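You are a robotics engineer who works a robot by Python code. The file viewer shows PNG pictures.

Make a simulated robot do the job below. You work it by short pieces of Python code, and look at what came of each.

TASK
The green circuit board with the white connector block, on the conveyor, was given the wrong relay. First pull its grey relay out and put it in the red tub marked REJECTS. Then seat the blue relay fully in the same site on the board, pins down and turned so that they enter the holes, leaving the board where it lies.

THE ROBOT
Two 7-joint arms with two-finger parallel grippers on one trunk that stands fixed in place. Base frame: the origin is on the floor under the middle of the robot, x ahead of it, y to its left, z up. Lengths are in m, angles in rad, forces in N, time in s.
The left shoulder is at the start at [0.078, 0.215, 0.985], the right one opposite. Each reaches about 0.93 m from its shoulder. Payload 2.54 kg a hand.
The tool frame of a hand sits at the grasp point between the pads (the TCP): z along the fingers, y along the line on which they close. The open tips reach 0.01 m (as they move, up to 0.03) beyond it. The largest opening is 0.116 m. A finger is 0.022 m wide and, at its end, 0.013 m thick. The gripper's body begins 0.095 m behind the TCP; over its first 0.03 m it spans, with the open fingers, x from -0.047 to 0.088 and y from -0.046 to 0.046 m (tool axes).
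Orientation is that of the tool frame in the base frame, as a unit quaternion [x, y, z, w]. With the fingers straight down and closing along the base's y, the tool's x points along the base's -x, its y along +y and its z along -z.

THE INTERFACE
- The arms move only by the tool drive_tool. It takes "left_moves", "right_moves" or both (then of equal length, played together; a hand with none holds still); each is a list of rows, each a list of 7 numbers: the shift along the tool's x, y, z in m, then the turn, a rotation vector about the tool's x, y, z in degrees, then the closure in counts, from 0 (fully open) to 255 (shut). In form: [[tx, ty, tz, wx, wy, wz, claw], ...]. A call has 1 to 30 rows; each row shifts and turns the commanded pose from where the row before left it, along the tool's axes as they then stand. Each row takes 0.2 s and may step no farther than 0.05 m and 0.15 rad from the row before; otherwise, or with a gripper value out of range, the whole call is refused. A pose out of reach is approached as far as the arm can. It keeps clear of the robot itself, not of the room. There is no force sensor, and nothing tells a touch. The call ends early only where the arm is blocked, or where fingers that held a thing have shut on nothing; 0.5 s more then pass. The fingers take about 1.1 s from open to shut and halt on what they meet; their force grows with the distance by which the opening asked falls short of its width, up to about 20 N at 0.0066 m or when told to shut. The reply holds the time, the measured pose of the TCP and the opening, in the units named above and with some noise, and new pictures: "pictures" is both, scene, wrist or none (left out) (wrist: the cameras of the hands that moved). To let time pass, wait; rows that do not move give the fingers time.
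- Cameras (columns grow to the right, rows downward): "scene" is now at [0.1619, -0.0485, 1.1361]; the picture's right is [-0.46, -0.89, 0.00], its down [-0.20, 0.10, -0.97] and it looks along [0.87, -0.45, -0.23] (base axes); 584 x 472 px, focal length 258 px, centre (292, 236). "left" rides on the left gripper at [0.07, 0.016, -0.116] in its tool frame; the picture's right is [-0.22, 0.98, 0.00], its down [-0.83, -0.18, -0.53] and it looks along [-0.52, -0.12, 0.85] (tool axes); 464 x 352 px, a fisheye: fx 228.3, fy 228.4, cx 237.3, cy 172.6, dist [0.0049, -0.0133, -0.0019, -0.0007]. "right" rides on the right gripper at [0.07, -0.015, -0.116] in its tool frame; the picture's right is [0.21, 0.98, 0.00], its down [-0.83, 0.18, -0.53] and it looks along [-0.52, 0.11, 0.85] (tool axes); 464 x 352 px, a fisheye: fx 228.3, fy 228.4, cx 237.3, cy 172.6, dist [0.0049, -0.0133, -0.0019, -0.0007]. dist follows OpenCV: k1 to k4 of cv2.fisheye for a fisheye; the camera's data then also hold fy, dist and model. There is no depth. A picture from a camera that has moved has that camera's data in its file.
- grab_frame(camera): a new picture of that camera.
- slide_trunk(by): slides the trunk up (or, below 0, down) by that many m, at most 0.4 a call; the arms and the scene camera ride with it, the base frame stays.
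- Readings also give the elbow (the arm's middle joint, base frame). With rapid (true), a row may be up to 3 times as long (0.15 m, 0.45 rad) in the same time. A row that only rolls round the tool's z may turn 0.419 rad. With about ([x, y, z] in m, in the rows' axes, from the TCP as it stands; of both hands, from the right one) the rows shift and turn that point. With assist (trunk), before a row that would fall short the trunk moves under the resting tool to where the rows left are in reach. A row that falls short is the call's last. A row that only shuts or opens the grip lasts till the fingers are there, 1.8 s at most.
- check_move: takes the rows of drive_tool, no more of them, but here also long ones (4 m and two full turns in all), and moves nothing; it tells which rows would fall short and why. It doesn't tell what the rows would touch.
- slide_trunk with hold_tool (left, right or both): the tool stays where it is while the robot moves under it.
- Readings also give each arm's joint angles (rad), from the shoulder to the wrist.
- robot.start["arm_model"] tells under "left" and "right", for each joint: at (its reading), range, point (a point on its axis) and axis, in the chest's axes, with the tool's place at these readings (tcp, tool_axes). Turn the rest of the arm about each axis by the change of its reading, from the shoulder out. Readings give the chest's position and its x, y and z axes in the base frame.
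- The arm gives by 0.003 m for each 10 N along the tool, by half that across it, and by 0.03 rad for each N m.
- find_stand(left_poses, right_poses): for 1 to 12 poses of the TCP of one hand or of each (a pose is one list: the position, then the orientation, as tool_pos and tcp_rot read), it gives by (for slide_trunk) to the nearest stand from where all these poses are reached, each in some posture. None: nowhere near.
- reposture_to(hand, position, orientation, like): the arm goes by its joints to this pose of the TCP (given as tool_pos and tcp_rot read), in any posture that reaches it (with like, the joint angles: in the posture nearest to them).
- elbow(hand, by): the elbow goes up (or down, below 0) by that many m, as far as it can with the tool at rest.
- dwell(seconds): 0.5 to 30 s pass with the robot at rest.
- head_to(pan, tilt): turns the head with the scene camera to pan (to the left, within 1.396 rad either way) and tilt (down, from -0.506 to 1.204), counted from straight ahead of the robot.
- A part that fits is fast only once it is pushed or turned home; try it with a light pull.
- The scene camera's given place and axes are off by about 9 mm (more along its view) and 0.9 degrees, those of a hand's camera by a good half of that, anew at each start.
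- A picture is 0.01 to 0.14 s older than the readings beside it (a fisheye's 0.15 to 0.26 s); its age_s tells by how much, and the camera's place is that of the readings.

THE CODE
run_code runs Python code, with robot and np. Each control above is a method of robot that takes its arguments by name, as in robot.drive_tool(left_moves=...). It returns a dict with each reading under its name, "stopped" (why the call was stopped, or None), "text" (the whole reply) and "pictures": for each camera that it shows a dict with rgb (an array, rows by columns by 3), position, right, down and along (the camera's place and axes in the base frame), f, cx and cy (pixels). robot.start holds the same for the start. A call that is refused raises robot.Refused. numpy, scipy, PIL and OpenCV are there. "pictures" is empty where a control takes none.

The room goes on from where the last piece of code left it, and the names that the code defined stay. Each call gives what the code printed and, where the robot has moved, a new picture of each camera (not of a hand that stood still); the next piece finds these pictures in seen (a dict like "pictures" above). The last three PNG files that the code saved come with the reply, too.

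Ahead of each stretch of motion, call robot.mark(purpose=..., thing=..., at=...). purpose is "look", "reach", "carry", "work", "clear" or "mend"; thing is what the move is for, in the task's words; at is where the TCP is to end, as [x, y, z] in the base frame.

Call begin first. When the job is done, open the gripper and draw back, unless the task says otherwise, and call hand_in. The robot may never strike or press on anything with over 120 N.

Request:
begin()

```text
The code runs in /workdir/runs/start0.
time: 0.0
left_tool_pos: [0.3342, 0.0012, 1.1935]
left_tcp_rot: [-0.001, 1.0, 0.0, 0.0]
left_grip_width: 0.1161
left_joint angles: [2.55, 0.286, -1.468, 1.391, -0.628, 2.011, -1.754]
left_elbow: [0.2669, 0.2927, 1.2705]
right_tool_pos: [0.4534, -0.3201, 1.1576]
right_tcp_rot: [0.001, 1.0, -0.001, -0.002]
right_grip_width: 0.1161
right_joint angles: [-0.241, 2.466, 0.689, 1.347, 2.414, -1.944, 0.38]
right_elbow: [0.1611, -0.4262, 1.2515]
trunk travel left (down, up): [-0.222, 0.067]
chest position: [0.0482, -0.0001, 0.9856]
chest axes: [[1.0, 0.0, 0.0], [0.0, 1.0, 0.0], [0.0, 0.0, 1.0]]
head pan, tilt: [-0.476, 0.229]
at 0 s; pictures: scene, right, left
```

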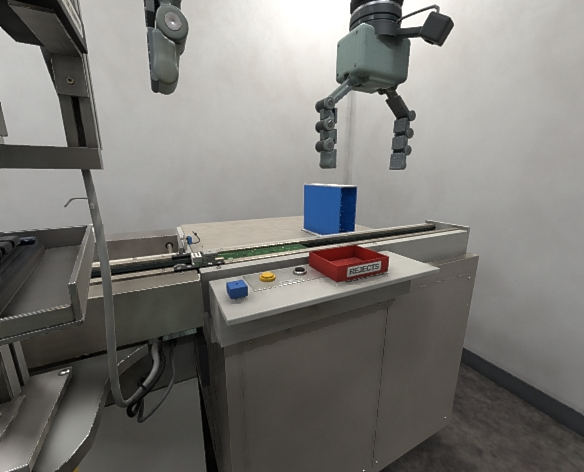

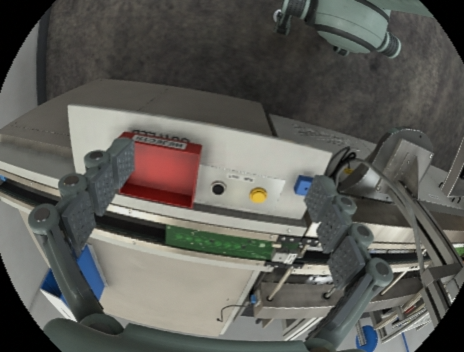

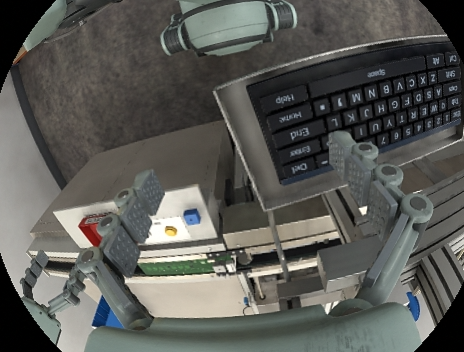

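```python
from PIL import Image
import cv2
P=robot.start['pictures']
for k,v in P.items():
    print(k,{a:(b if a!='rgb' else b.shape) for a,b in v.items()})
print(robot.start['arm_model'])
def crop(p,box,s,name):
    im=Image.fromarray(p['rgb']).crop(box)
    im=im.resize((im.width*s,im.height*s),Image.BICUBIC); im.save(name)
crop(P['scene'],(160,170,420,340),4,'a.png')
crop(P['right'],(100,120,360,300),4,'b.png')
crop(P['left'],(60,170,300,320),4,'c.png')
```

```text
scene {'position': array([ 0.1619, -0.0485,  1.1361]), 'right': array([-0.4588, -0.8885,  0.    ]), 'down': array([-0.202 ,  0.1043, -0.9738]), 'along': array([ 0.8653, -0.4468, -0.2274]), 'f': 257.5, 'cx': 292.0, 'cy': 236.0, 'age_s': 0.019, 'rgb': (472, 584, 3)}
right {'position': array([ 0.3841, -0.3381,  1.2748]), 'right': array([-2.137e-01,  9.769e-01, -7.000e-04]), 'down': array([0.8265, 0.1812, 0.533 ]), 'along': array([ 0.5208,  0.1133, -0.8461]), 'f': 228.3, 'cx': 237.3, 'cy': 172.6, 'fy': 228.4, 'dist': array([ 0.0049, -0.0133, -0.0019, -0.0007]), 'model': 'fisheye', 'age_s': 0.181, 'rgb': (352, 464, 3)}
left {'position': array([0.2644, 0.0156, 1.3098]), 'right': array([ 0.2141,  0.9768, -0.0025]), 'down': array([ 0.8261, -0.1797,  0.5341]), 'along': array([ 0.5213, -0.1165, -0.8454]), 'f': 228.3, 'cx': 237.3, 'cy': 172.6, 'fy': 228.4, 'dist': array([ 0.0049, -0.0133, -0.0019, -0.0007]), 'model': 'fisheye', 'age_s': 0.242, 'rgb': (352, 464, 3)}
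{'left': {'at': [2.54958, 0.28554, -1.46835, 1.3912, -0.62745, 2.00992, -1.75406], 'range': [[-1.15192, 2.96706], [-0.40143, 2.56563], [-2.56563, 2.56563], [0.03491, 2.51327], [-2.86234, 2.86234], [-2.00713, 2.00713], [-3.00197, 3.00197]], 'point': [[0.03, 0.1506, 0.0], [0.03, 0.215, 0.0], [0.0862, 0.2446, 0.0836], [0.2188, 0.2945, 0.2845], [0.2472, 0.2067, 0.3456], [0.2855, 0.0012, 0.4443], [0.2855, 0.0011, 0.3893]], 'axis': [[0.0, -1.0, 0.0], [-0.8299, 0.0, 0.558], [-0.5354, -0.2817, -0.7963], [0.8416, -0.0981, -0.5312], [-0.166, 0.8888, -0.4271], [0.983, 0.1834, -0.0004], [0.0, 0.0022, 1.0]], 'slides': [False, False, False, False, False, False, False], 'tcp': [0.2855, 0.0007, 0.2093], 'tool_axes': [[-1.0, -0.0013, 0.0], [-0.0013, 1.0, -0.0022], [0.0, -0.0022, -1.0]]}, 'right': {'at': [-0.24103, 2.46667, 0.6901, 1.34687, 2.41292, -1.94499, 0.38118], 'range': [[-1.15192, 2.96706], [-0.40143, 2.56563], [-2.56563, 2.56563], [0.03491, 2.51327], [-2.86234, 2.86234], [-2.00713, 2.00713], [-3.00197, 3.00197]], 'point': [[0.03, -0.1506, 0.0], [0.03, -0.215, 0.0], [0.0496, -0.2806, 0.0796], [0.1121, -0.4238, 0.2694], [0.206, -0.4005, 0.3231], [0.4058, -0.3206, 0.4076], [0.4058, -0.3206, 0.3526]], 'axis': [[0.0, -1.0, 0.0], [-0.9711, 0.0, 0.2387], [0.1864, -0.6248, 0.7582], [-0.5032, 0.6021, 0.6199], [0.8642, 0.3458, 0.3655], [0.3716, -0.9284, -0.0001], [0.0, 0.0001, -1.0]], 'slides': [False, False, False, False, False, False, False], 'tcp': [0.4058, -0.3205, 0.1726], 'tool_axes': [[-1.0, 0.0005, 0.0], [0.0005, 1.0, 0.0001], [0.0, 0.0001, -1.0]]}}
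at 0 s; pictures: a.png, b.png, c.png
```

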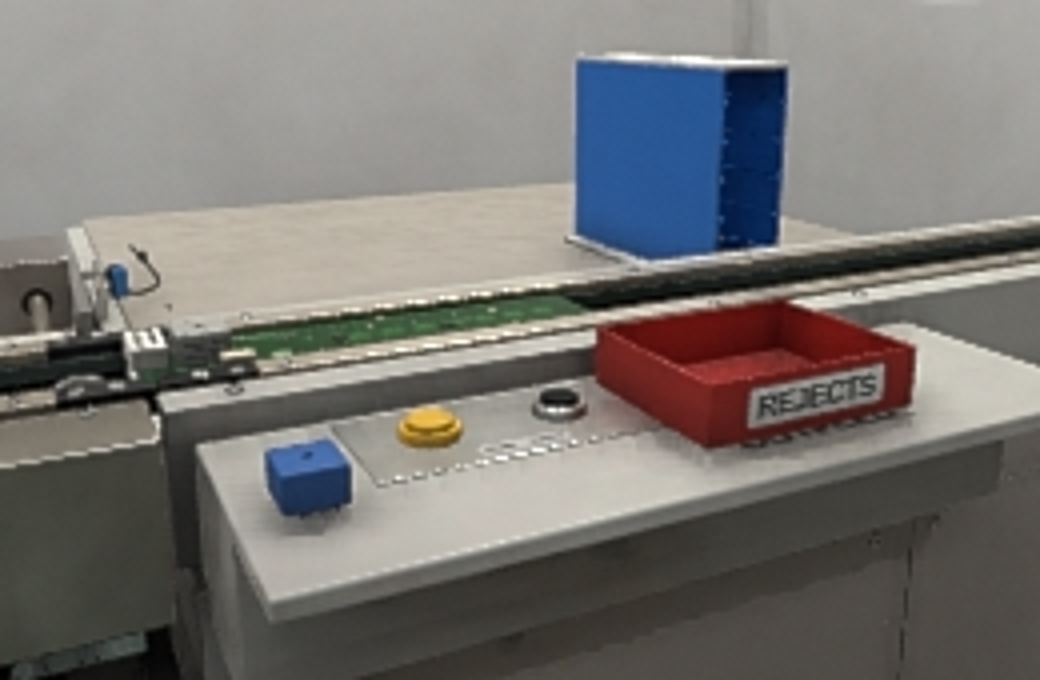

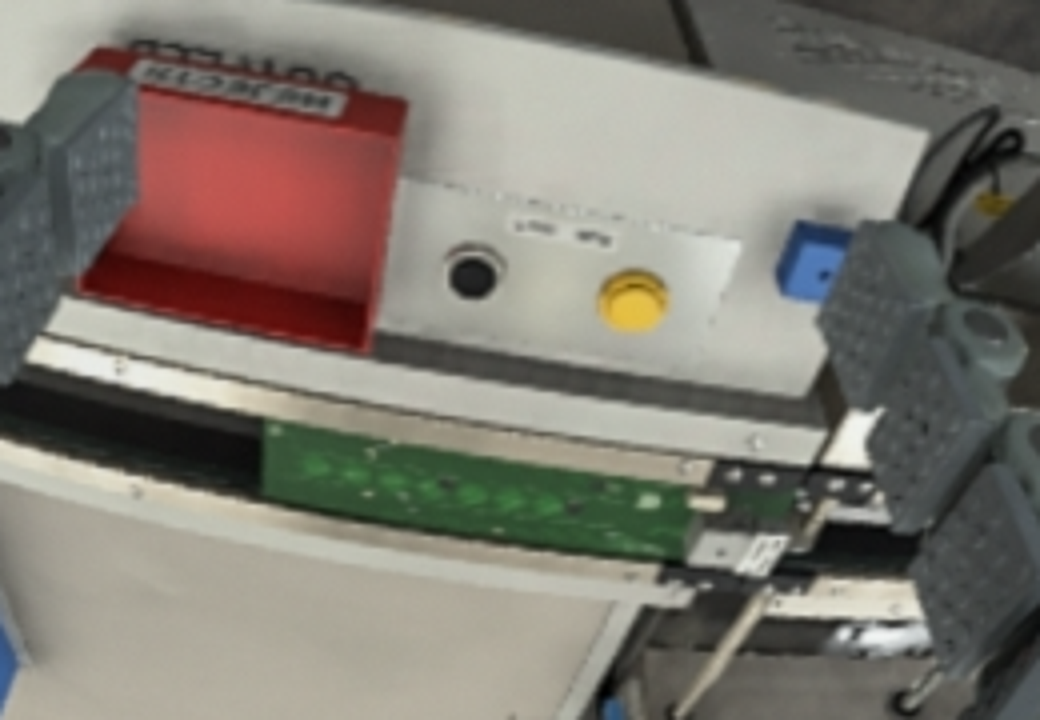

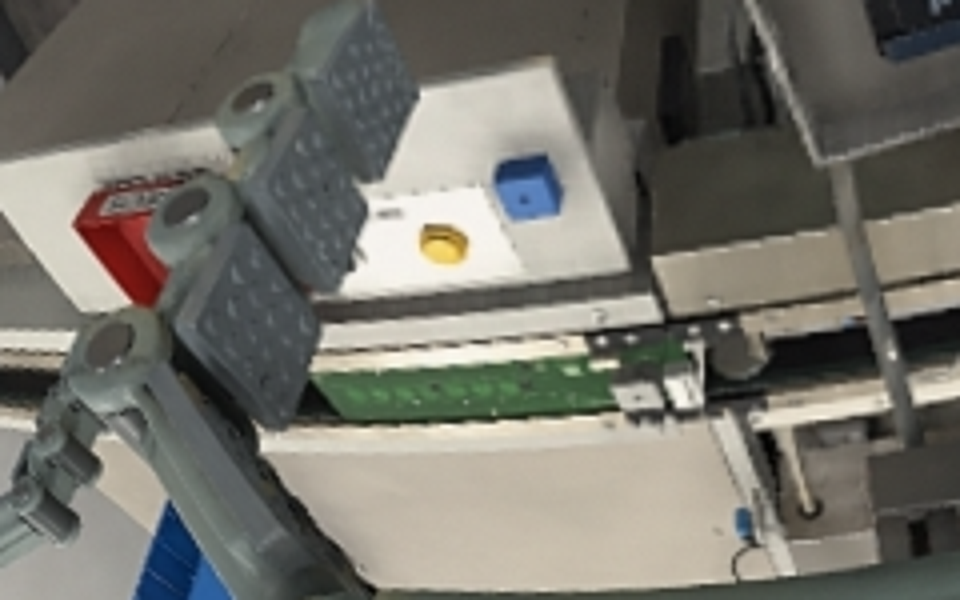

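```python
from scipy.spatial.transform import Rotation as Rot
def ray(p,u,v):
    if p.get('model')=='fisheye':
        K=np.array([[p['f'],0,p['cx']],[0,p['fy'],p['cy']],[0,0,1]])
        xy=cv2.fisheye.undistortPoints(np.array([[[u,v]]],float),K,np.array(p['dist'],float))[0,0]
    else:
        xy=((u-p['cx'])/p['f'],(v-p['cy'])/p['f'])
    d=xy[0]*p['right']+xy[1]*p['down']+p['along']
    return np.array(p['position']),d/np.linalg.norm(d)
def proj(p,X):
    X=np.atleast_2d(X)-p['position']
    c=np.stack([X@p['right'],X@p['down'],X@p['along']],1)
    if p.get('model')=='fisheye':
        r=np.hypot(c[:,0],c[:,1]); th=np.arctan2(r,c[:,2]); k=p['dist']
        td=th*(1+k[0]*th**2+k[1]*th**4+k[2]*th**6+k[3]*th**8)
        return np.stack([p['cx']+p['f']*td*c[:,0]/r,p['cy']+p['fy']*td*c[:,1]/r],1)
    return np.stack([p['cx']+p['f']*c[:,0]/c[:,2],p['cy']+p['f']*c[:,1]/c[:,2]],1)
def tri(obs):
    A=np.zeros((3,3));b=np.zeros(3)
    rs=[ray(*o) for o in obs]
    for o,d in rs:
        M=np.eye(3)-np.outer(d,d);A+=M;b+=M@o
    X=np.linalg.solve(A,b)
    return X,[float(np.linalg.norm(np.cross(X-o,d))) for o,d in rs]
def onz(p,u,v,z):
    o,d=ray(p,u,v);return o+d*(z-o[2])/d[2]
def avg(cam,n=6):
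    ps=[robot.grab_frame(camera=cam)['pictures'][cam] for i in range(n)]
    p=dict(ps[-1]);p['rgb']=np.clip(np.mean([q['rgb'].astype(float) for q in ps],0)+.5,0,255).astype(np.uint8)
    for k in('position','right','down','along'):p[k]=np.mean([q[k] for q in ps],0)
    return p
from PIL import ImageDraw
def crop(p,box,s,name,pts=None,gain=1.0,lines=None):
    rgb=np.clip(p['rgb'].astype(float)*gain,0,255).astype(np.uint8)
    im=Image.fromarray(rgb).crop(box)
    im=im.resize((im.width*s,im.height*s),Image.BICUBIC)
    d=ImageDraw.Draw(im)
    st=10 if s>=6 else 20
    for u in range((box[0]//st+1)*st,box[2],st):
        x=(u-box[0]+.5)*s; d.line([x,0,x,8],fill=(255,255,0)); d.text((x+2,8),str(u),fill=(255,0,255))
    for v in range((box[1]//st+1)*st,box[3],st):
        y=(v-box[1]+.5)*s; d.line([0,y,8,y],fill=(255,255,0)); d.text((10,y-4),str(v),fill=(255,0,255))
    f=lambda q:((q[0]-box[0]+.5)*s,(q[1]-box[1]+.5)*s)
    if pts is not None:
        for q in pts:
            x,y=f(q); d.ellipse([x-2,y-2,x+2,y+2],outline=(255,0,0))
    if lines is not None:
        for a,b in lines: d.line([*f(a),*f(b)],fill=(255,0,0))
    im.save(name)
np.set_printoptions(precision=4,suppress=True)
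S0=avg('scene');R0=avg('right');L0=avg('left')
crop(S0,(175,235,265,310),12,'a.png')
crop(R0,(255,165,335,275),10,'b.png')
crop(L0,(175,200,255,285),12,'c.png')
```

```text
at 0 s; pictures: a.png, b.png, c.png
```

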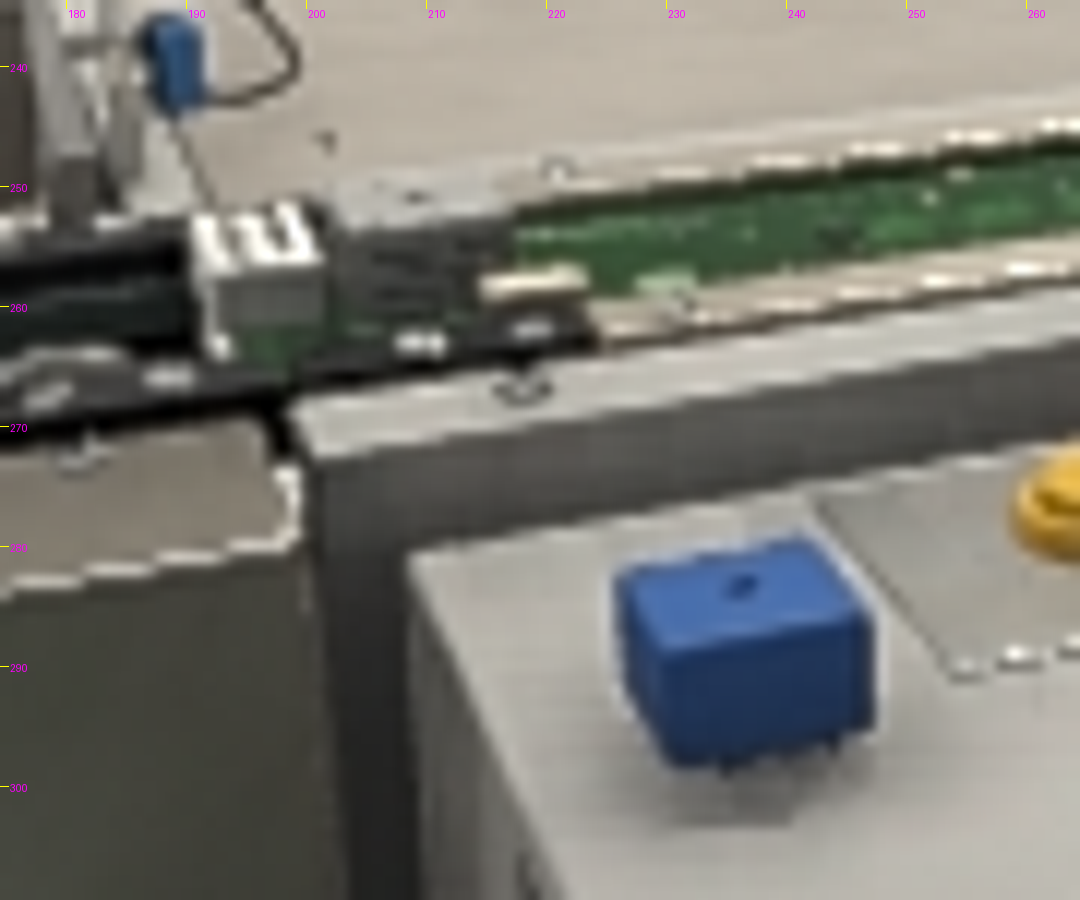

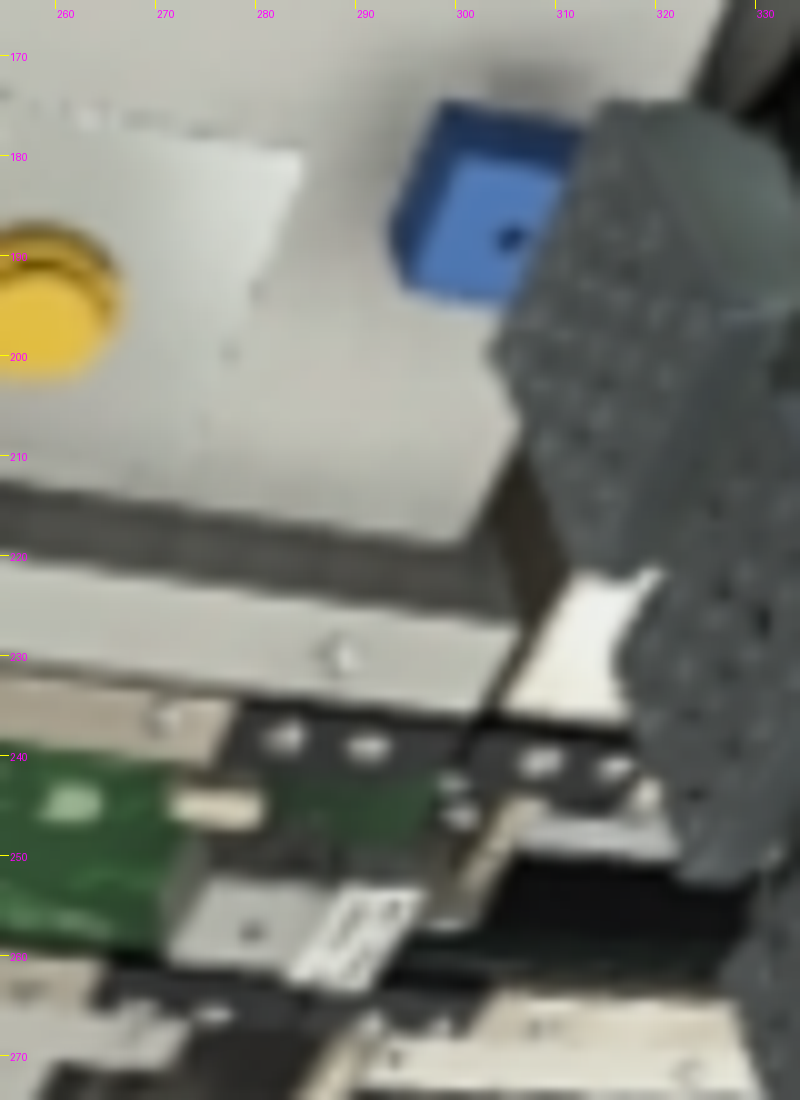

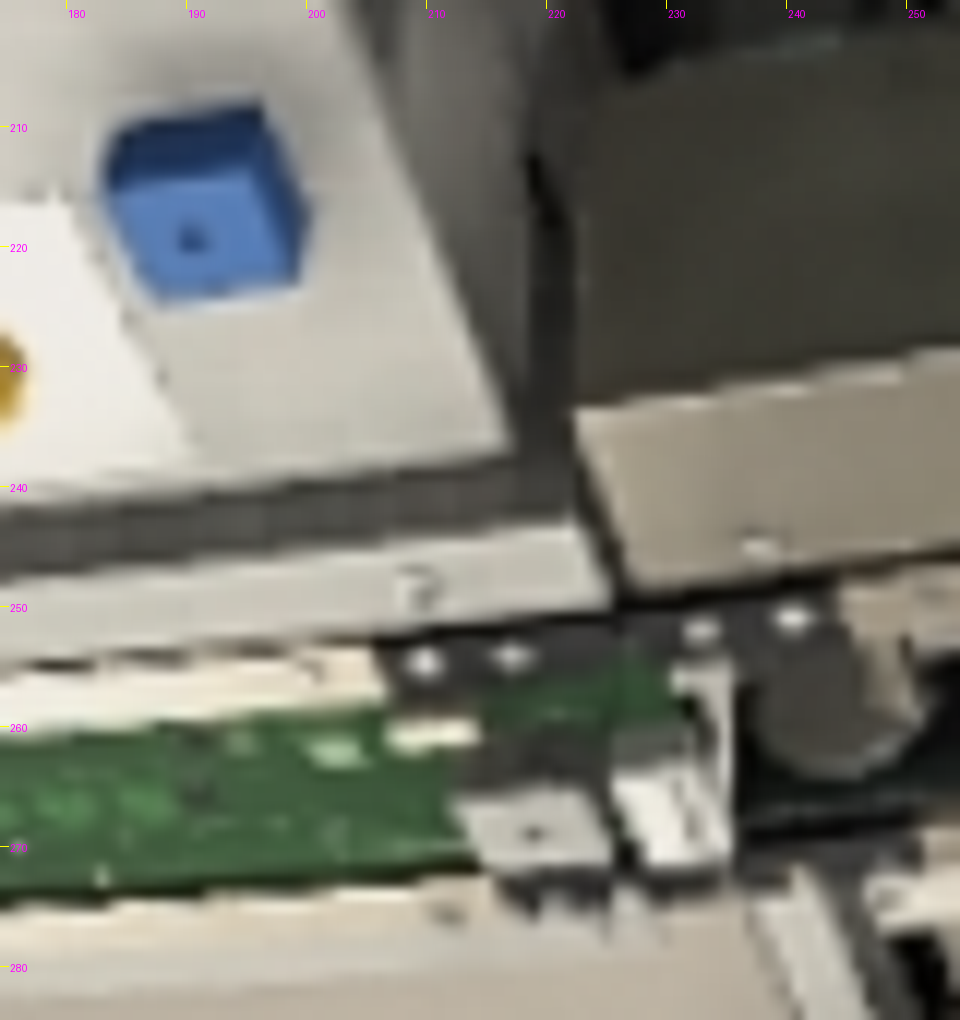

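```python
print('bluedot',tri([(S0,236.2,283.3),(R0,305.6,188.2),(L0,190.4,219.4)]))
print('greydot',tri([(S0,209,250.8),(R0,279.6,257.7),(L0,218.9,268.8)]))
print('bluedot2',tri([(R0,305.6,188.2),(L0,190.4,219.4)]))
print('greydot2',tri([(R0,279.6,257.7),(L0,218.9,268.8)]))
print('screw',tri([(S0,218,266.3),(R0,288.6,230),(L0,209.4,248.4)]))
print('panel corner',tri([(S0,208.3,280.8),(R0,301,219),(L0,217.3,237.2)]))
print('railscrew',tri([(S0,209.5,263),(R0,291.2,239),(L0,217.2,254)]))
zb=tri([(S0,236.2,283.3),(R0,305.6,188.2),(L0,190.4,219.4)])[0][2]
zg=tri([(S0,209,250.8),(R0,279.6,257.7),(L0,218.9,268.8)])[0][2]
for q in [(225.7,282),(241.5,279),(247.3,285.3),(230,288.8)]:print('blue S',onz(S0,*q,zb))
for q in [(183.3,215.2),(195.3,213.6),(199.7,223.5),(187.4,225)]:print('blue L',onz(L0,*q,zb))
for q in [(211.8,265.8),(222.5,264.8),(225.5,271.3),(215,272.3)]:print('grey L',onz(L0,*q,zg))
for q in [(275.3,252.3),(288,253.2),(283,262),(270.8,260.8)]:print('grey R',onz(R0,*q,zg))
crop(S0,(295,230,405,295),9,'a.png')
crop(R0,(100,120,220,220),8,'b.png')
crop(S0,(0,0,292,472),2,'c.png')
```

```text
bluedot (array([ 0.592 , -0.1621,  0.9455]), [0.0047627529856779025, 0.0020778983874122723, 0.0040297975259018706])
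greydot (array([ 0.7829, -0.1483,  0.9572]), [0.004993813680185913, 0.003311857948629597, 0.005785392127276705])
bluedot2 (array([ 0.5912, -0.1645,  0.9447]), [0.002006839543715234, 0.0020068395437150915])
greydot2 (array([ 0.7837, -0.1503,  0.9546]), [0.003912311411026977, 0.003912311411026946])
screw (array([ 0.7058, -0.153 ,  0.9418]), [0.005081820052070374, 0.002647335187493386, 0.004646601849230288])
panel corner (array([ 0.6873, -0.1274,  0.9214]), [0.004091427274861575, 0.002073578681735948, 0.004035056963370734])
railscrew (array([ 0.729 , -0.1387,  0.9448]), [0.004359704846598534, 0.002606224797776164, 0.004671091853934875])
blue S [ 0.6119 -0.1432  0.9455]
blue S [ 0.6123 -0.1732  0.9455]
blue S [ 0.5794 -0.1741  0.9455]
blue S [ 0.579  -0.1429  0.9455]
blue L [ 0.5727 -0.1755  0.9455]
blue L [ 0.573  -0.1469  0.9455]
blue L [ 0.6041 -0.147   0.9455]
blue L [ 0.6038 -0.1772  0.9455]
grey L [ 0.7557 -0.163   0.9572]
grey L [ 0.7559 -0.1333  0.9572]
grey L [ 0.7889 -0.1336  0.9572]
grey L [ 0.789  -0.1638  0.9572]
grey R [ 0.7684 -0.1667  0.9572]
grey R [ 0.7673 -0.1359  0.9572]
grey R [ 0.8026 -0.1351  0.9572]
grey R [ 0.8019 -0.1663  0.9572]
at 0 s; pictures: a.png, b.png, c.png
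```

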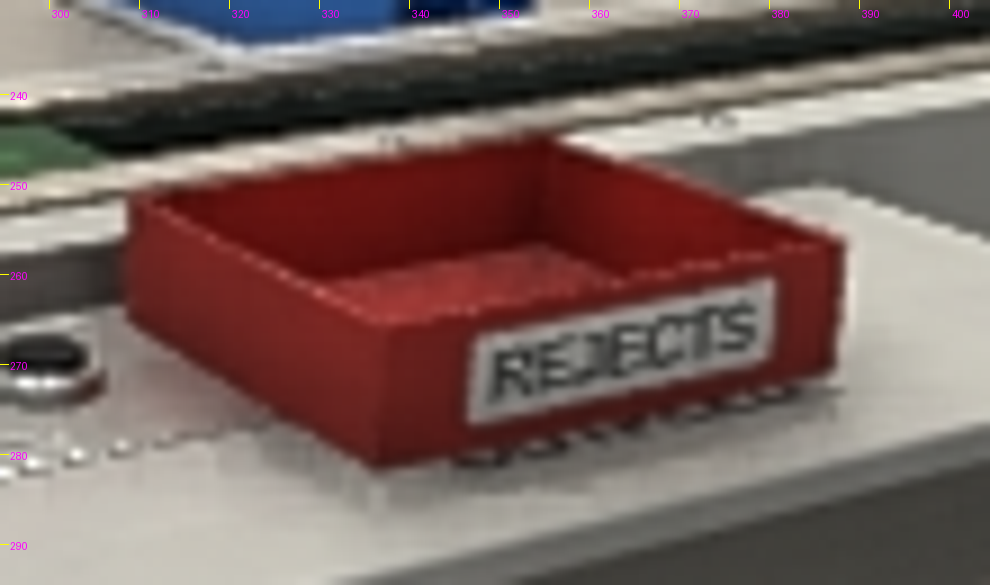

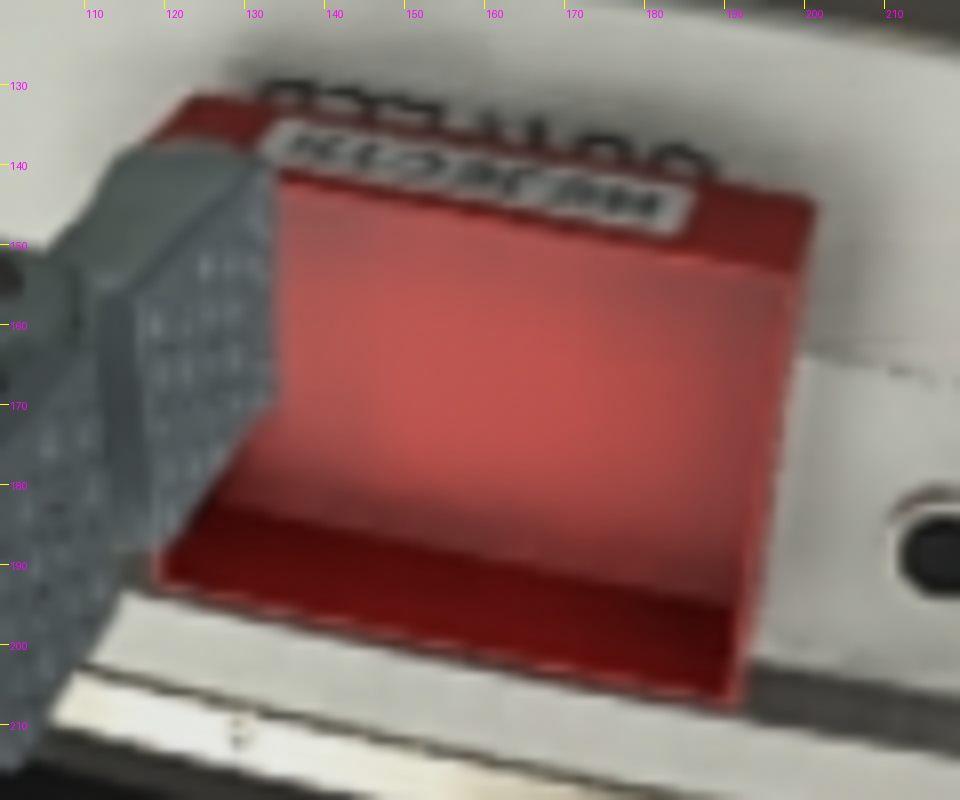

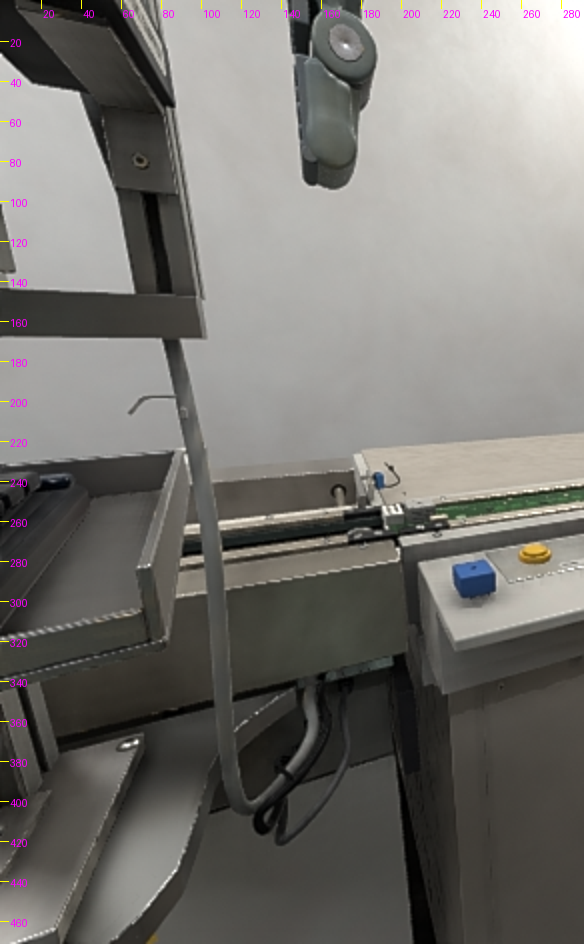

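```python
def Rtool(yaw,lean=0,leanx=0):
    # yaw: base direction of tool x (deg); lean: tool z tips toward +x
    c,s=np.cos(np.radians(yaw)),np.sin(np.radians(yaw))
    x=np.array([c,s,0]);z=np.array([0,0,-1.]);y=np.cross(z,x)
    return Rot.from_rotvec([np.radians(leanx),0,0])*Rot.from_rotvec([0,-np.radians(lean),0])*Rot.from_matrix(np.stack([x,y,z],1))
for x in (0.76,0.77,0.78):
  for yaw in (270,180,90):
    for lean in (0,5,10,15):
        try:
            r=robot.find_stand(right_poses=[[x,-0.15,0.952,*Rtool(yaw,lean).as_quat()]])
            print(x,yaw,lean,r['text'])
        except Exception as e: print(e)
print('conn',tri([(S0,192.5,257.5),(R0,297,253.5),(L0,231.5,263)]),tri([(S0,201.3,256.3),(R0,288.8,253),(L0,225.3,263.7)]))
print('tub',tri([(S0,337,265.5),(R0,199.5,153.5)]),tri([(S0,308.5,251.5),(R0,192,208)]),tri([(S0,355.5,244.3),(R0,118.5,192.5)]),tri([(S0,336.5,281.7),(R0,201.5,144.3)]))
```

```text
0.76 270 0 by: None
0.76 270 5 by: None
0.76 270 10 by: None
0.76 270 15 by: 0.0
0.76 180 0 by: None
0.76 180 5 by: None
0.76 180 10 by: None
0.76 180 15 by: 0.0
0.76 90 0 by: None
0.76 90 5 by: None
0.76 90 10 by: None
0.76 90 15 by: 0.0
0.77 270 0 by: None
0.77 270 5 by: None
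0.77 270 10 by: None
0.77 270 15 by: None
0.77 180 0 by: None
0.77 180 5 by: None
0.77 180 10 by: None
0.77 180 15 by: None
0.77 90 0 by: None
0.77 90 5 by: None
0.77 90 10 by: None
0.77 90 15 by: None
0.78 270 0 by: None
0.78 270 5 by: None
0.78 270 10 by: None
0.78 270 15 by: None
0.78 180 0 by: None
0.78 180 5 by: None
0.78 180 10 by: None
0.78 180 15 by: None
0.78 90 0 by: None
0.78 90 5 by: None
0.78 90 10 by: None
0.78 90 15 by: None
conn (array([ 0.7691, -0.1088,  0.951 ]), [0.00472490799632536, 0.003178845978374084, 0.005476135472367621]) (array([ 0.7724, -0.128 ,  0.9492]), [0.004679426901505697, 0.003159952743839052, 0.005535721956153789])
tub (array([ 0.5596, -0.3597,  0.9575]), [0.0026792173014192535, 0.002679217301419488]) (array([ 0.676 , -0.3605,  0.9566]), [0.0015264573167191808, 0.0015264573167194195]) (array([ 0.6767, -0.5094,  0.9561]), [0.002691768477173887, 0.002691768477173897]) (array([ 0.5609, -0.3613,  0.9214]), [0.0027636877335433497, 0.0027636877335434915])
at 0 s; pictures: scene
```

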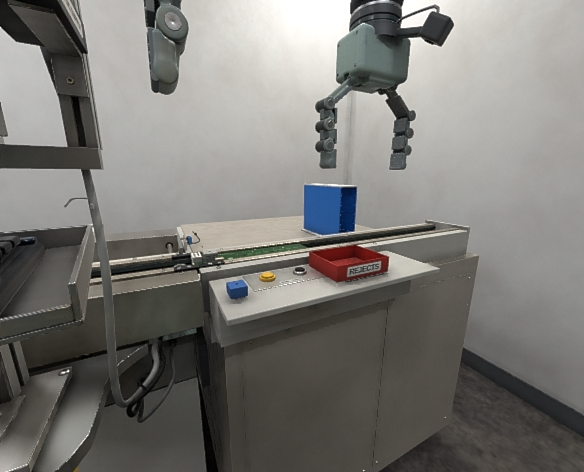

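```python
def meas(n=8):
    rs=[robot.grab_frame(camera='scene') for i in range(n)]
    p=np.array([r['right_tool_pos'] for r in rs]);q=Rot.from_quat([r['right_tcp_rot'] for r in rs])
    return p.mean(0),q.mean(),p.std(0),np.mean([r['right_grip_width'] for r in rs])
r=robot.grab_frame(camera='right');print(r.keys());print(r['text'])
cmdp=np.array([0.4540,-0.3206,1.1582]);cmdR=Rtool(180);cmdc=0
def mkrows(poses,p0=None,R0_=None):
    p=cmdp.copy() if p0 is None else p0;R=cmdR if R0_ is None else R0_;rows=[]
    for q,Q,c in poses:
        rows.append([*map(float,R.inv().apply(q-p)),*map(float,np.degrees((R.inv()*Q).as_rotvec())),int(round(c))]);p=q;R=Q
    return rows
for yaw,lean,pos in [(180,20,(0.772,-0.15,0.975)),(180,25,(0.77,-0.15,0.975)),(180,25,(0.77,-0.15,1.02)),(180,30,(0.77,-0.15,1.02)),(270,0,(0.78,-0.15,0.97)),(270,10,(0.775,-0.15,0.97))]:
    r=robot.check_move(right_moves=mkrows([(np.array(pos),Rtool(yaw,lean),0)]));print(yaw,lean,pos,r['text'],'\n')
```

```text
dict_keys(['stopped', 'text', 'taken', 'pictures'])
taken
180 20 (0.772, -0.15, 0.975) right hand would fall short: row 1 (row 1: joint 2 at its end (1 is at the shoulder); short by 0.156 m and 0.14 rad; another posture of the arm reaches the last pose; with assist the robot looks for a place from which the rows are in reach) 

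180 25 (0.77, -0.15, 0.975) right hand would fall short: row 1 (row 1: joint 2 at its end (1 is at the shoulder); short by 0.13 m and 0.14 rad; another posture of the arm reaches the last pose; with assist the robot looks for a place from which the rows are in reach) 

180 25 (0.77, -0.15, 1.02) right hand would fall short: row 1 (row 1: joint 2 at its end (1 is at the shoulder); short by 0.151 m and 0.157 rad; another posture of the arm reaches the last pose; with assist the robot looks for a place from which the rows are in reach) 

180 30 (0.77, -0.15, 1.02) right hand would fall short: row 1 (row 1: joint 2 at its end (1 is at the shoulder); short by 0.121 m and 0.175 rad; another posture of the arm reaches the last pose; with assist the robot looks for a place from which the rows are in reach) 

270 0 (0.78, -0.15, 0.97) right hand would fall short: row 1 (row 1: joint 2, 6 at its end (1 is at the shoulder); short by 0.231 m and 0.873 rad; no clear posture reaches the last pose from here; it does with the tool turned by [0.0, -0.524, 0.0] rad about the base axes; with assist the robot looks for a place from which the rows are in reach) 

270 10 (0.775, -0.15, 0.97) right hand would fall short: row 1 (row 1: joint 2 at its end (1 is at the shoulder); short by 0.206 m and 0.803 rad; the last pose is in reach with the trunk moved by 0.05 m; with assist the robot looks for a place from which the rows are in reach)
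at 0 s; pictures: scene
```

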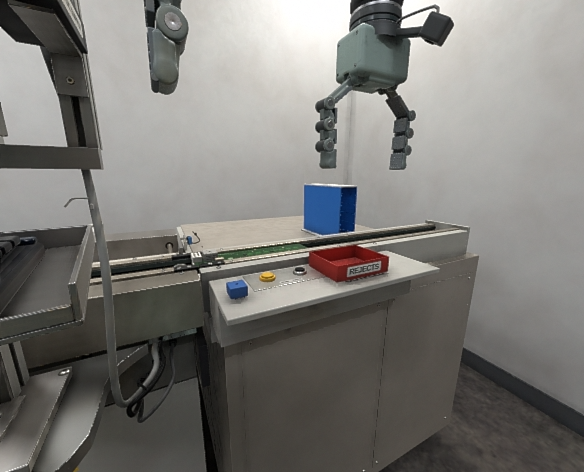

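```python
from scipy.optimize import least_squares
M=robot.start['arm_model']['right'];chest=np.array([0.0482,-0.0001,0.9856])
lo,hi=np.array(M['range']).T
def fk(q):
    R=np.eye(3);t=np.zeros(3);pts=[]
    for i in range(7):
        a=np.array(M['axis'][i]);a/=np.linalg.norm(a);p=np.array(M['point'][i])
        pts.append(R@p+t+chest)
        Ri=Rot.from_rotvec(a*(q[i]-M['at'][i])).as_matrix()
        t=R@(p-Ri@p)+t;R=R@Ri
    return R@np.array(M['tcp'])+t+chest,Rot.from_matrix(R@np.array(M['tool_axes']).T),np.array(pts)
q0=np.array(M['at'])
def ik(p,R,qi,ez=None):
    def f(q):
        a,B,pts=fk(q)
        e=[*(a-p),*(0.3*(B*R.inv()).as_rotvec())]
        if ez is not None:e.append(0.1*(pts[3,2]-ez))
        return e
    s=least_squares(f,np.clip(qi,lo+1e-3,hi-1e-3),bounds=(lo,hi));return s.x,np.linalg.norm(s.fun[:6])
for ez in (0.95,1.0,1.05,1.1,1.15,1.2):
    q,e=ik(np.array([0.58,-0.19,1.07]),Rtool(180,25),np.array([1.8,0.6,-1.5,1.2,1.7,-1.4,0.4]),ez)
    path=np.array([fk(q0+(q-q0)*s)[0] for s in np.linspace(0,1,7)])
    print(ez,q,round(e,4),fk(q)[2][3]);print(path[1:-1].round(2).tolist())
print(robot.start.keys())
```

```text
0.95 [ 1.8144  0.6716 -1.0148  1.6402  1.4369 -2.0071  0.8961] 0.0016 [ 0.3518 -0.4196  1.0645]
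[[0.4, -0.47, 1.14], [0.37, -0.54, 1.06], [0.42, -0.53, 0.98], [0.5, -0.45, 0.95], [0.56, -0.32, 0.99]]
1.0 [ 1.818   0.6711 -1.0186  1.6383  1.4391 -2.0071  0.8963] 0.0009 [ 0.3516 -0.4195  1.0654]
[[0.4, -0.47, 1.14], [0.37, -0.54, 1.06], [0.42, -0.53, 0.98], [0.5, -0.45, 0.95], [0.56, -0.32, 0.99]]
1.05 [ 1.8216  0.6706 -1.0224  1.6365  1.4413 -2.0071  0.8966] 0.0002 [ 0.3515 -0.4193  1.0664]
[[0.4, -0.47, 1.14], [0.37, -0.54, 1.06], [0.42, -0.53, 0.98], [0.5, -0.45, 0.95], [0.56, -0.32, 0.99]]
1.1 [ 1.9777  0.7256 -1.2499  1.6358  1.5681 -1.8729  0.9061] 0.0 [ 0.3277 -0.4332  1.1   ]
[[0.4, -0.47, 1.14], [0.38, -0.54, 1.06], [0.42, -0.52, 0.98], [0.5, -0.43, 0.96], [0.56, -0.31, 1.0]]
1.15 [ 2.2305  0.7528 -1.6035  1.6358  1.7418 -1.6798  0.8895] 0.0 [ 0.2912 -0.4399  1.15  ]
[[0.39, -0.47, 1.14], [0.38, -0.54, 1.06], [0.44, -0.51, 0.98], [0.52, -0.4, 0.97], [0.57, -0.28, 1.01]]
1.2 [ 2.483   0.7126 -1.9587  1.6357  1.9212 -1.4894  0.8387] 0.0 [ 0.2536 -0.43    1.2   ]
[[0.39, -0.48, 1.14], [0.39, -0.54, 1.05], [0.46, -0.49, 0.97], [0.54, -0.36, 0.97], [0.57, -0.24, 1.01]]
dict_keys(['stopped', 'text', 'time', 'left_tool_pos', 'left_tcp_rot', 'left_grip_width', 'left_joint angles', 'left_elbow', 'right_tool_pos', 'right_tcp_rot', 'right_grip_width', 'right_joint angles', 'right_elbow', 'trunk travel left (down, up)', 'chest position', 'chest axes', 'head pan, tilt', 'pictures', 'arm_model'])
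at 0 s; pictures: none, as the robot has not moved
```

```python
p1=np.array([0.60,-0.175,1.085]);R1=Rtool(180,25)
q1,e=ik(p1,R1,np.array([2.2,0.7,-1.6,1.6,1.7,-1.6,0.9]),1.17);print(q1,e)
robot.mark(purpose='reach',thing='grey relay',at=[0.77,-0.15,0.975])
try:
    r=robot.reposture_to(hand='right',position=p1.tolist(),orientation=R1.as_quat().tolist(),like=q1.tolist());print(r['text'])
    cmdp=p1.copy();cmdR=R1
except robot.Refused as e: print('refused',e)
```

```text
[ 2.2763  0.6697 -1.6719  1.5236  1.778  -1.6476  0.851 ] 4.384270799026516e-14
refused it found no way there; nothing moved
at 0 s; pictures: scene
```

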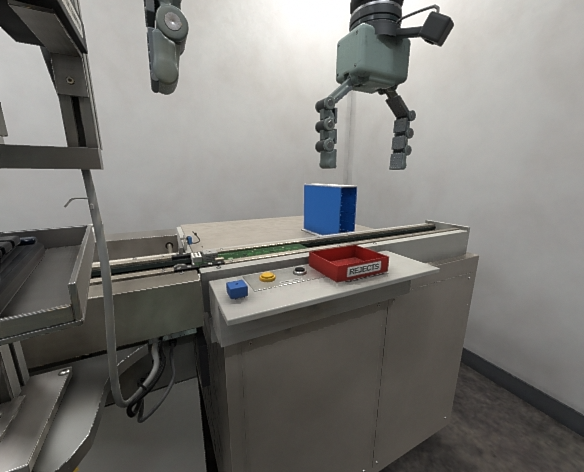

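```python
def pathinfo(qa,qb):
    path=np.array([fk(qa+(qb-qa)*s)[0] for s in np.linspace(0,1,15)])
    a,b=path[0],path[-1];d=b-a
    t=np.clip((path-a)@d/(d@d),0,1);dev=np.linalg.norm(path-a-t[:,None]*d,axis=1).max()
    return dev,min(a[2],b[2])-path[:,2].min(),path[:,2].min(),np.linalg.norm(np.diff(path,axis=0),axis=1).sum()
import itertools,time
t0=time.time();res=[]
for x,y,z,lean,ez,br in itertools.product((0.58,0.68),(-0.18,-0.3),(1.07,1.14),(25,40),(1.1,1.2,1.28),(0,1)):
    qi=np.array([2.2,0.7,-1.6,1.6,1.7,-1.6,0.9]) if br==0 else np.array([2.2,0.7,-1.6,1.6,1.7-np.pi,1.6,0.9-np.pi])
    q,e=ik(np.array([x,y,z]),Rtool(180,lean),qi,ez)
    if e<2e-3:res.append(((x,y,z,lean,ez,br),pathinfo(q0,q),q))
res.sort(key=lambda r:max(r[1][0]/0.2,r[1][1]/0.05))
for r in res[:25]:print(r[0],np.round(r[1],3),r[2].round(2))
print(time.time()-t0)
```

```text
(0.58, -0.3, 1.07, 40, 1.1, 0) [0.279 0.095 0.975 0.704] [ 2.28  1.1  -1.65  1.85  1.56 -1.5   0.75]
(0.58, -0.18, 1.07, 40, 1.28, 0) [0.238 0.097 0.973 0.814] [ 2.92  0.55 -2.52  1.88  2.03 -0.93  0.9 ]
(0.58, -0.3, 1.07, 25, 1.1, 0) [0.283 0.1   0.97  0.718] [ 2.11  0.95 -1.43  1.61  1.64 -1.79  0.67]
(0.58, -0.18, 1.07, 25, 1.28, 0) [0.241 0.102 0.968 0.812] [ 2.81  0.48 -2.48  1.63  2.3  -1.18  0.67]
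(0.58, -0.18, 1.07, 40, 1.2, 0) [0.256 0.102 0.968 0.766] [ 2.57  0.78 -2.02  1.88  1.71 -1.29  1.02]
(0.58, -0.18, 1.07, 40, 1.1, 1) [0.413 0.01  1.06  1.149] [ 2.02  0.82 -1.33  1.87 -1.71  1.68 -2.12]
(0.58, -0.18, 1.07, 25, 1.2, 0) [0.258 0.105 0.965 0.774] [ 2.47  0.7  -1.93  1.63  1.91 -1.5   0.86]
(0.58, -0.18, 1.07, 40, 1.1, 0) [0.266 0.108 0.962 0.772] [ 2.02  0.82 -1.33  1.88  1.43 -1.68  1.02]
(0.58, -0.18, 1.14, 40, 1.1, 1) [0.433 0.018 1.122 1.135] [ 1.95  0.68 -1.05  1.7  -1.78  1.91 -2.23]
(0.58, -0.18, 1.07, 40, 1.28, 1) [0.433 0.001 1.069 1.522] [ 2.92  0.55 -2.52  1.87 -1.11  0.93 -2.24]
(0.58, -0.18, 1.07, 40, 1.2, 1) [0.434 0.    1.07  1.325] [ 2.57  0.78 -2.02  1.87 -1.43  1.29 -2.12]
(0.58, -0.18, 1.07, 25, 1.1, 1) [0.438 0.006 1.064 1.182] [ 1.97  0.7  -1.24  1.63 -1.58  1.88 -2.22]
(0.58, -0.3, 1.07, 40, 1.1, 1) [0.438 0.    1.07  1.119] [ 2.28  1.1  -1.65  1.85 -1.58  1.5  -2.39]
(0.58, -0.3, 1.07, 40, 1.2, 0) [0.272 0.11  0.96  0.752] [ 2.9   0.91 -2.48  1.85  1.86 -1.12  0.7 ]
(0.58, -0.3, 1.07, 40, 1.28, 0) [0.269 0.112 0.959 0.765] [ 2.95  0.86 -2.57  1.85  1.91 -1.06  0.68]
(0.58, -0.18, 1.14, 40, 1.28, 1) [0.448 0.004 1.136 1.492] [ 2.92  0.55 -2.41  1.7  -1.03  1.11 -2.36]
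(0.58, -0.18, 1.14, 40, 1.2, 1) [0.45  0.005 1.135 1.286] [ 2.5   0.75 -1.8   1.7  -1.41  1.48 -2.22]
(0.58, -0.18, 1.07, 25, 1.28, 1) [0.45  0.002 1.068 1.539] [ 2.81  0.48 -2.48  1.63 -0.84  1.18 -2.48]
(0.58, -0.3, 1.14, 40, 1.1, 1) [0.45  0.007 1.133 1.093] [ 2.11  0.98 -1.28  1.67 -1.64  1.74 -2.46]
(0.58, -0.18, 1.07, 25, 1.1, 0) [0.272 0.113 0.957 0.792] [ 1.97  0.7  -1.24  1.63  1.56 -1.88  0.92]
(0.58, -0.18, 1.07, 25, 1.2, 1) [0.453 0.    1.07  1.351] [ 2.47  0.7  -1.93  1.63 -1.23  1.5  -2.28]
(0.58, -0.3, 1.07, 25, 1.1, 1) [0.454 0.001 1.069 1.14 ] [ 2.11  0.95 -1.43  1.61 -1.5   1.79 -2.48]
(0.58, -0.3, 1.07, 25, 1.2, 0) [0.275 0.114 0.956 0.748] [ 2.69  0.84 -2.28  1.61  2.01 -1.41  0.57]
(0.58, -0.3, 1.07, 40, 1.28, 1) [0.461 0.    1.07  1.375] [ 2.95  0.86 -2.57  1.85 -1.23  1.06 -2.46]
(0.58, -0.3, 1.07, 40, 1.2, 1) [0.461 0.    1.07  1.343] [ 2.9   0.91 -2.48  1.85 -1.29  1.12 -2.44]
2.4726099967956543
at 0 s; pictures: none, as the robot has not moved
```

```python
from scipy.optimize import minimize
p1=np.array([0.60,-0.175,1.065]);R1=Rtool(180,28)
q1,e=ik(p1,R1,np.array([2.2,0.7,-1.6,1.6,1.7,-1.6,0.9]),1.12);print(q1,e)
def full(qv,n=8):
    return [fk(q0+(qv-q0)*s) for s in np.linspace(0,1,n)]+[fk(qv+(q1-qv)*s) for s in np.linspace(0,1,n)[1:]]
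def cost(qv):
    F=full(qv);P_=np.array([f[0] for f in F])
    L=np.linalg.norm(np.diff(P_,axis=0),axis=1).sum()
    A=sum((F[i][1].inv()*F[i+1][1]).magnitude() for i in range(len(F)-1))
    return L+0.12*A+20*np.sum(np.maximum(1.06-P_[:,2],0)**2)*10+0.01*(np.linalg.norm(qv-q0)+np.linalg.norm(qv-q1))
s=minimize(cost,(q0+q1)/2,bounds=list(zip(lo+.1,hi-.1)),method='L-BFGS-B',options=dict(maxiter=60))
qv=s.x;print(qv,s.fun)
for f in full(qv):print(f[0],f[1].apply([0,0,1]).round(2),f[1].apply([1,0,0]).round(2),f[2][3].round(2),f[2][5].round(2))
print(pathinfo(q0,qv),pathinfo(qv,q1))
```

```text
[ 2.0641  0.712  -1.4099  1.6267  1.5837 -1.7342  0.9159] 9.009249411332493e-09
[ 0.5684  1.5153  0.5434  2.1243  1.9646 -1.5627  0.7604] 0.724264614926752
[ 0.454  -0.3206  1.1582] [ 0.  0. -1.] [-1.  0.  0.] [ 0.16 -0.42  1.25] [ 0.45 -0.32  1.39]
[ 0.436  -0.3499  1.155 ] [ 0.11  0.04 -0.99] [-0.99  0.05 -0.11] [ 0.13 -0.46  1.23] [ 0.41 -0.36  1.39]
[ 0.4214 -0.3697  1.1475] [ 0.22  0.08 -0.97] [-0.97  0.09 -0.22] [ 0.1  -0.49  1.2 ] [ 0.37 -0.39  1.38]
[ 0.4112 -0.3796  1.1381] [ 0.34  0.13 -0.93] [-0.94  0.12 -0.32] [ 0.08 -0.52  1.16] [ 0.33 -0.41  1.36]
[ 0.4052 -0.3794  1.1296] [ 0.45  0.18 -0.87] [-0.89  0.14 -0.43] [ 0.07 -0.54  1.12] [ 0.3  -0.42  1.34]
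[ 0.4023 -0.3694  1.1243] [ 0.56  0.24 -0.79] [-0.83  0.16 -0.53] [ 0.07 -0.55  1.07] [ 0.27 -0.43  1.31]
[ 0.4006 -0.3503  1.1241] [ 0.65  0.31 -0.69] [-0.75  0.17 -0.64] [ 0.08 -0.56  1.03] [ 0.25 -0.42  1.29]
[ 0.3974 -0.3231  1.13  ] [ 0.73  0.38 -0.57] [-0.66  0.18 -0.73] [ 0.1  -0.57  0.99] [ 0.23 -0.41  1.26]
[ 0.4312 -0.3322  1.1107] [ 0.69  0.44 -0.57] [-0.71  0.25 -0.66] [ 0.13 -0.56  0.96] [ 0.27 -0.44  1.25]
[ 0.4685 -0.3191  1.0915] [ 0.62  0.5  -0.6 ] [-0.77  0.27 -0.58] [ 0.17 -0.55  0.95] [ 0.32 -0.44  1.23]
[ 0.5046 -0.2881  1.076 ] [ 0.55  0.52 -0.65] [-0.83  0.23 -0.52] [ 0.22 -0.54  0.95] [ 0.38 -0.41  1.23]
[ 0.5358 -0.2472  1.0648] [ 0.48  0.5  -0.72] [-0.87  0.16 -0.47] [ 0.26 -0.51  0.98] [ 0.42 -0.36  1.23]
[ 0.5608 -0.2077  1.0576] [ 0.44  0.4  -0.8 ] [-0.89  0.09 -0.45] [ 0.29 -0.49  1.01] [ 0.46 -0.3   1.25]
[ 0.5814 -0.1807  1.0558] [ 0.44  0.23 -0.87] [-0.9   0.03 -0.44] [ 0.32 -0.46  1.06] [ 0.48 -0.24  1.26]
[ 0.6   -0.175  1.065] [ 0.47  0.   -0.88] [-0.88  0.   -0.47] [ 0.32 -0.43  1.12] [ 0.49 -0.18  1.27]
(np.float64(0.05808477897052921), np.float64(0.006518746499566408), np.float64(1.1234835625002138), np.float64(0.14740903243487669)) (np.float64(0.045783259321096996), np.float64(0.009215239515615092), np.float64(1.055784758483095), np.float64(0.29156600061287935))
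at 0 s; pictures: none, as the robot has not moved
```

```python
robot.mark(purpose='reach',thing='grey relay',at=p1.tolist())
pv,Rv,_=fk(qv)
try:
    r=robot.reposture_to(hand='right',position=pv.tolist(),orientation=Rv.as_quat().tolist(),like=qv.tolist());print(r['text'])
    qn=np.array(r['right_joint angles']);print(pathinfo(qn,q1))
    if pathinfo(qn,q1)[2]>1.03:
        r=robot.reposture_to(hand='right',position=p1.tolist(),orientation=R1.as_quat().tolist(),like=q1.tolist());print(r['text'])
        cmdp=p1.copy();cmdR=R1
except robot.Refused as e: print('refused',e)
```

```text
time: 3.0
left_tool_pos: [0.3343, 0.0013, 1.1935]
left_tcp_rot: [-0.001, 1.0, 0.0, 0.0]
left_grip_width: 0.1161
left_joint angles: [2.55, 0.284, -1.468, 1.388, -0.627, 2.012, -1.754]
left_elbow: [0.2693, 0.2947, 1.2697]
right_tool_pos: [0.3973, -0.3225, 1.1301]
right_tcp_rot: [-0.001, 0.885, 0.214, 0.414]
right_grip_width: 0.1161
right_joint angles: [0.89, 2.279, -0.258, 2.122, 2.578, -0.949, 0.237]
right_elbow: [-0.0827, -0.4824, 1.1401]
trunk travel left (down, up): [-0.222, 0.067]
chest position: [0.0481, 0.0004, 0.9851]
chest axes: [[1.0, 0.0, 0.0], [0.0, 1.0, -0.0001], [0.0, 0.0001, 1.0]]
head pan, tilt: [-0.476, 0.229]
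(np.float64(0.09149618733784154), np.float64(0.03309631257016821), np.float64(1.031903685428542), np.float64(0.36001060570032833))
refused it found no way there; nothing moved
at 3 s; pictures: scene, right
```

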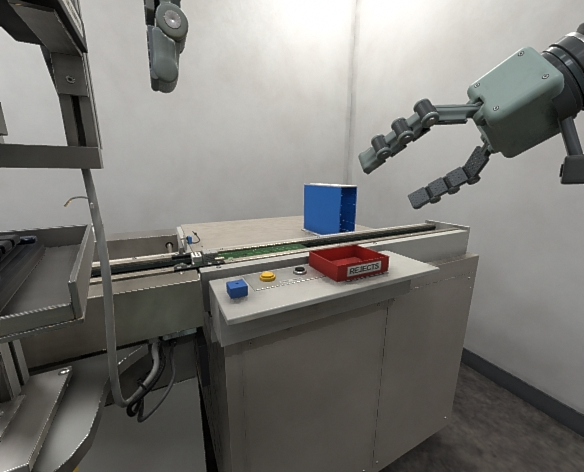

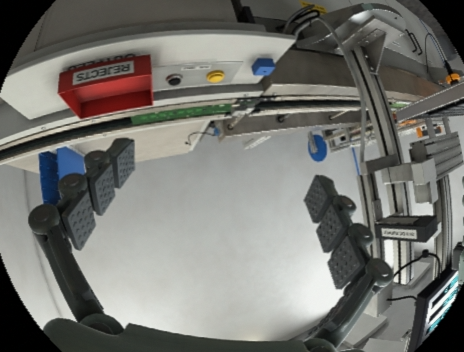

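```python
rv=r
Rv_=avg('right');crop(Rv_,(215,45,295,125),12,'a.png')
qn=np.array(r['right_joint angles'])
for pe,lean in [((0.60,-0.175,1.065),28),((0.60,-0.175,1.05),35),((0.58,-0.2,1.05),40),((0.66,-0.17,1.05),30),((0.72,-0.16,1.05),30)]:
  for ez in (1.0,1.08,1.16,1.24,1.3):
    q,e=ik(np.array(pe),Rtool(180,lean),np.array([2.2,0.7,-1.6,1.6,1.7,-1.6,0.9]),ez)
    print(pe,lean,ez,q.round(2),round(e,4),np.round(pathinfo(qn,q),3))
```

```text
(0.6, -0.175, 1.065) 28 1.0 [ 1.75  0.61 -0.95  1.63  1.32 -2.01  0.88] 0.0007 [0.104 0.035 1.029 0.369]
(0.6, -0.175, 1.065) 28 1.08 [ 1.88  0.67 -1.15  1.63  1.44 -1.89  0.91] 0.0 [0.099 0.035 1.03  0.365]
(0.6, -0.175, 1.065) 28 1.16 [ 2.26  0.72 -1.68  1.63  1.72 -1.58  0.9 ] 0.0 [0.083 0.031 1.034 0.356]
(0.6, -0.175, 1.065) 28 1.24 [ 2.63  0.6  -2.22  1.63  2.04 -1.27  0.8 ] 0.0 [0.063 0.034 1.031 0.388]
(0.6, -0.175, 1.065) 28 1.3 [ 2.83  0.41 -2.57  1.63  2.34 -1.06  0.64] 0.0 [0.103 0.049 1.016 0.471]
(0.6, -0.175, 1.05) 35 1.0 [ 1.61  0.62 -0.82  1.78  1.16 -2.01  0.89] 0.0002 [0.105 0.034 1.016 0.368]
(0.6, -0.175, 1.05) 35 1.08 [ 1.91  0.76 -1.24  1.78  1.4  -1.74  0.97] 0.0 [0.095 0.032 1.018 0.36 ]
(0.6, -0.175, 1.05) 35 1.16 [ 2.31  0.77 -1.77  1.78  1.64 -1.45  0.99] 0.0 [0.079 0.026 1.024 0.352]
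(0.6, -0.175, 1.05) 35 1.24 [ 2.68  0.64 -2.28  1.78  1.91 -1.13  0.92] 0.0 [0.059 0.028 1.022 0.394]
(0.6, -0.175, 1.05) 35 1.3 [ 2.86  0.46 -2.57  1.78  2.16 -0.92  0.8 ] 0.0001 [0.104 0.041 1.009 0.474]
(0.58, -0.2, 1.05) 40 1.0 [ 1.57  0.73 -0.79  1.92  1.16 -1.97  0.91] 0.0 [0.097 0.035 1.015 0.331]
(0.58, -0.2, 1.05) 40 1.08 [ 1.96  0.89 -1.3   1.92  1.4  -1.66  1.  ] 0.0 [0.089 0.033 1.017 0.326]
(0.58, -0.2, 1.05) 40 1.16 [ 2.42  0.88 -1.87  1.92  1.6  -1.37  1.02] 0.0 [0.073 0.026 1.024 0.324]
(0.58, -0.2, 1.05) 40 1.24 [ 2.81  0.71 -2.39  1.92  1.84 -1.04  0.97] 0.0 [0.068 0.028 1.022 0.386]
(0.58, -0.2, 1.05) 40 1.3 [ 2.93  0.59 -2.57  1.92  1.98 -0.9   0.91] 0.0002 [0.099 0.035 1.015 0.44 ]
(0.66, -0.17, 1.05) 30 1.0 [ 1.61  0.47 -0.8   1.47  1.04 -2.01  0.71] 0.0002 [0.127 0.027 1.023 0.445]
(0.66, -0.17, 1.05) 30 1.08 [ 1.87  0.61 -1.23  1.47  1.37 -1.76  0.81] 0.0 [0.115 0.03  1.02  0.432]
(0.66, -0.17, 1.05) 30 1.16 [ 2.22  0.63 -1.76  1.47  1.68 -1.47  0.83] 0.0 [0.097 0.032 1.018 0.421]
(0.66, -0.17, 1.05) 30 1.24 [ 2.55  0.49 -2.29  1.47  2.06 -1.16  0.73] 0.0 [0.074 0.043 1.007 0.457]
(0.66, -0.17, 1.05) 30 1.3 [ 2.69  0.35 -2.57  1.47  2.33 -1.    0.6 ] 0.0001 [0.106 0.06  0.99  0.518]
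(0.72, -0.16, 1.05) 30 1.0 [ 1.56  0.26 -0.61  1.2   0.72 -2.    0.48] 0.0 [0.166 0.014 1.036 0.548]
(0.72, -0.16, 1.05) 30 1.08 [ 1.85  0.47 -1.22  1.2   1.28 -1.71  0.68] 0.0 [0.141 0.031 1.019 0.518]
(0.72, -0.16, 1.05) 30 1.16 [ 2.16  0.49 -1.79  1.2   1.7  -1.42  0.7 ] 0.0 [0.119 0.043 1.007 0.503]
(0.72, -0.16, 1.05) 30 1.24 [ 2.47  0.32 -2.41  1.2   2.22 -1.11  0.57] 0.0 [0.091 0.072 0.978 0.546]
(0.72, -0.16, 1.05) 30 1.3 [ 2.53  0.25 -2.57  1.21  2.4  -1.04  0.49] 0.0003 [0.113 0.085 0.965 0.576]
at 3 s; pictures: a.png
```

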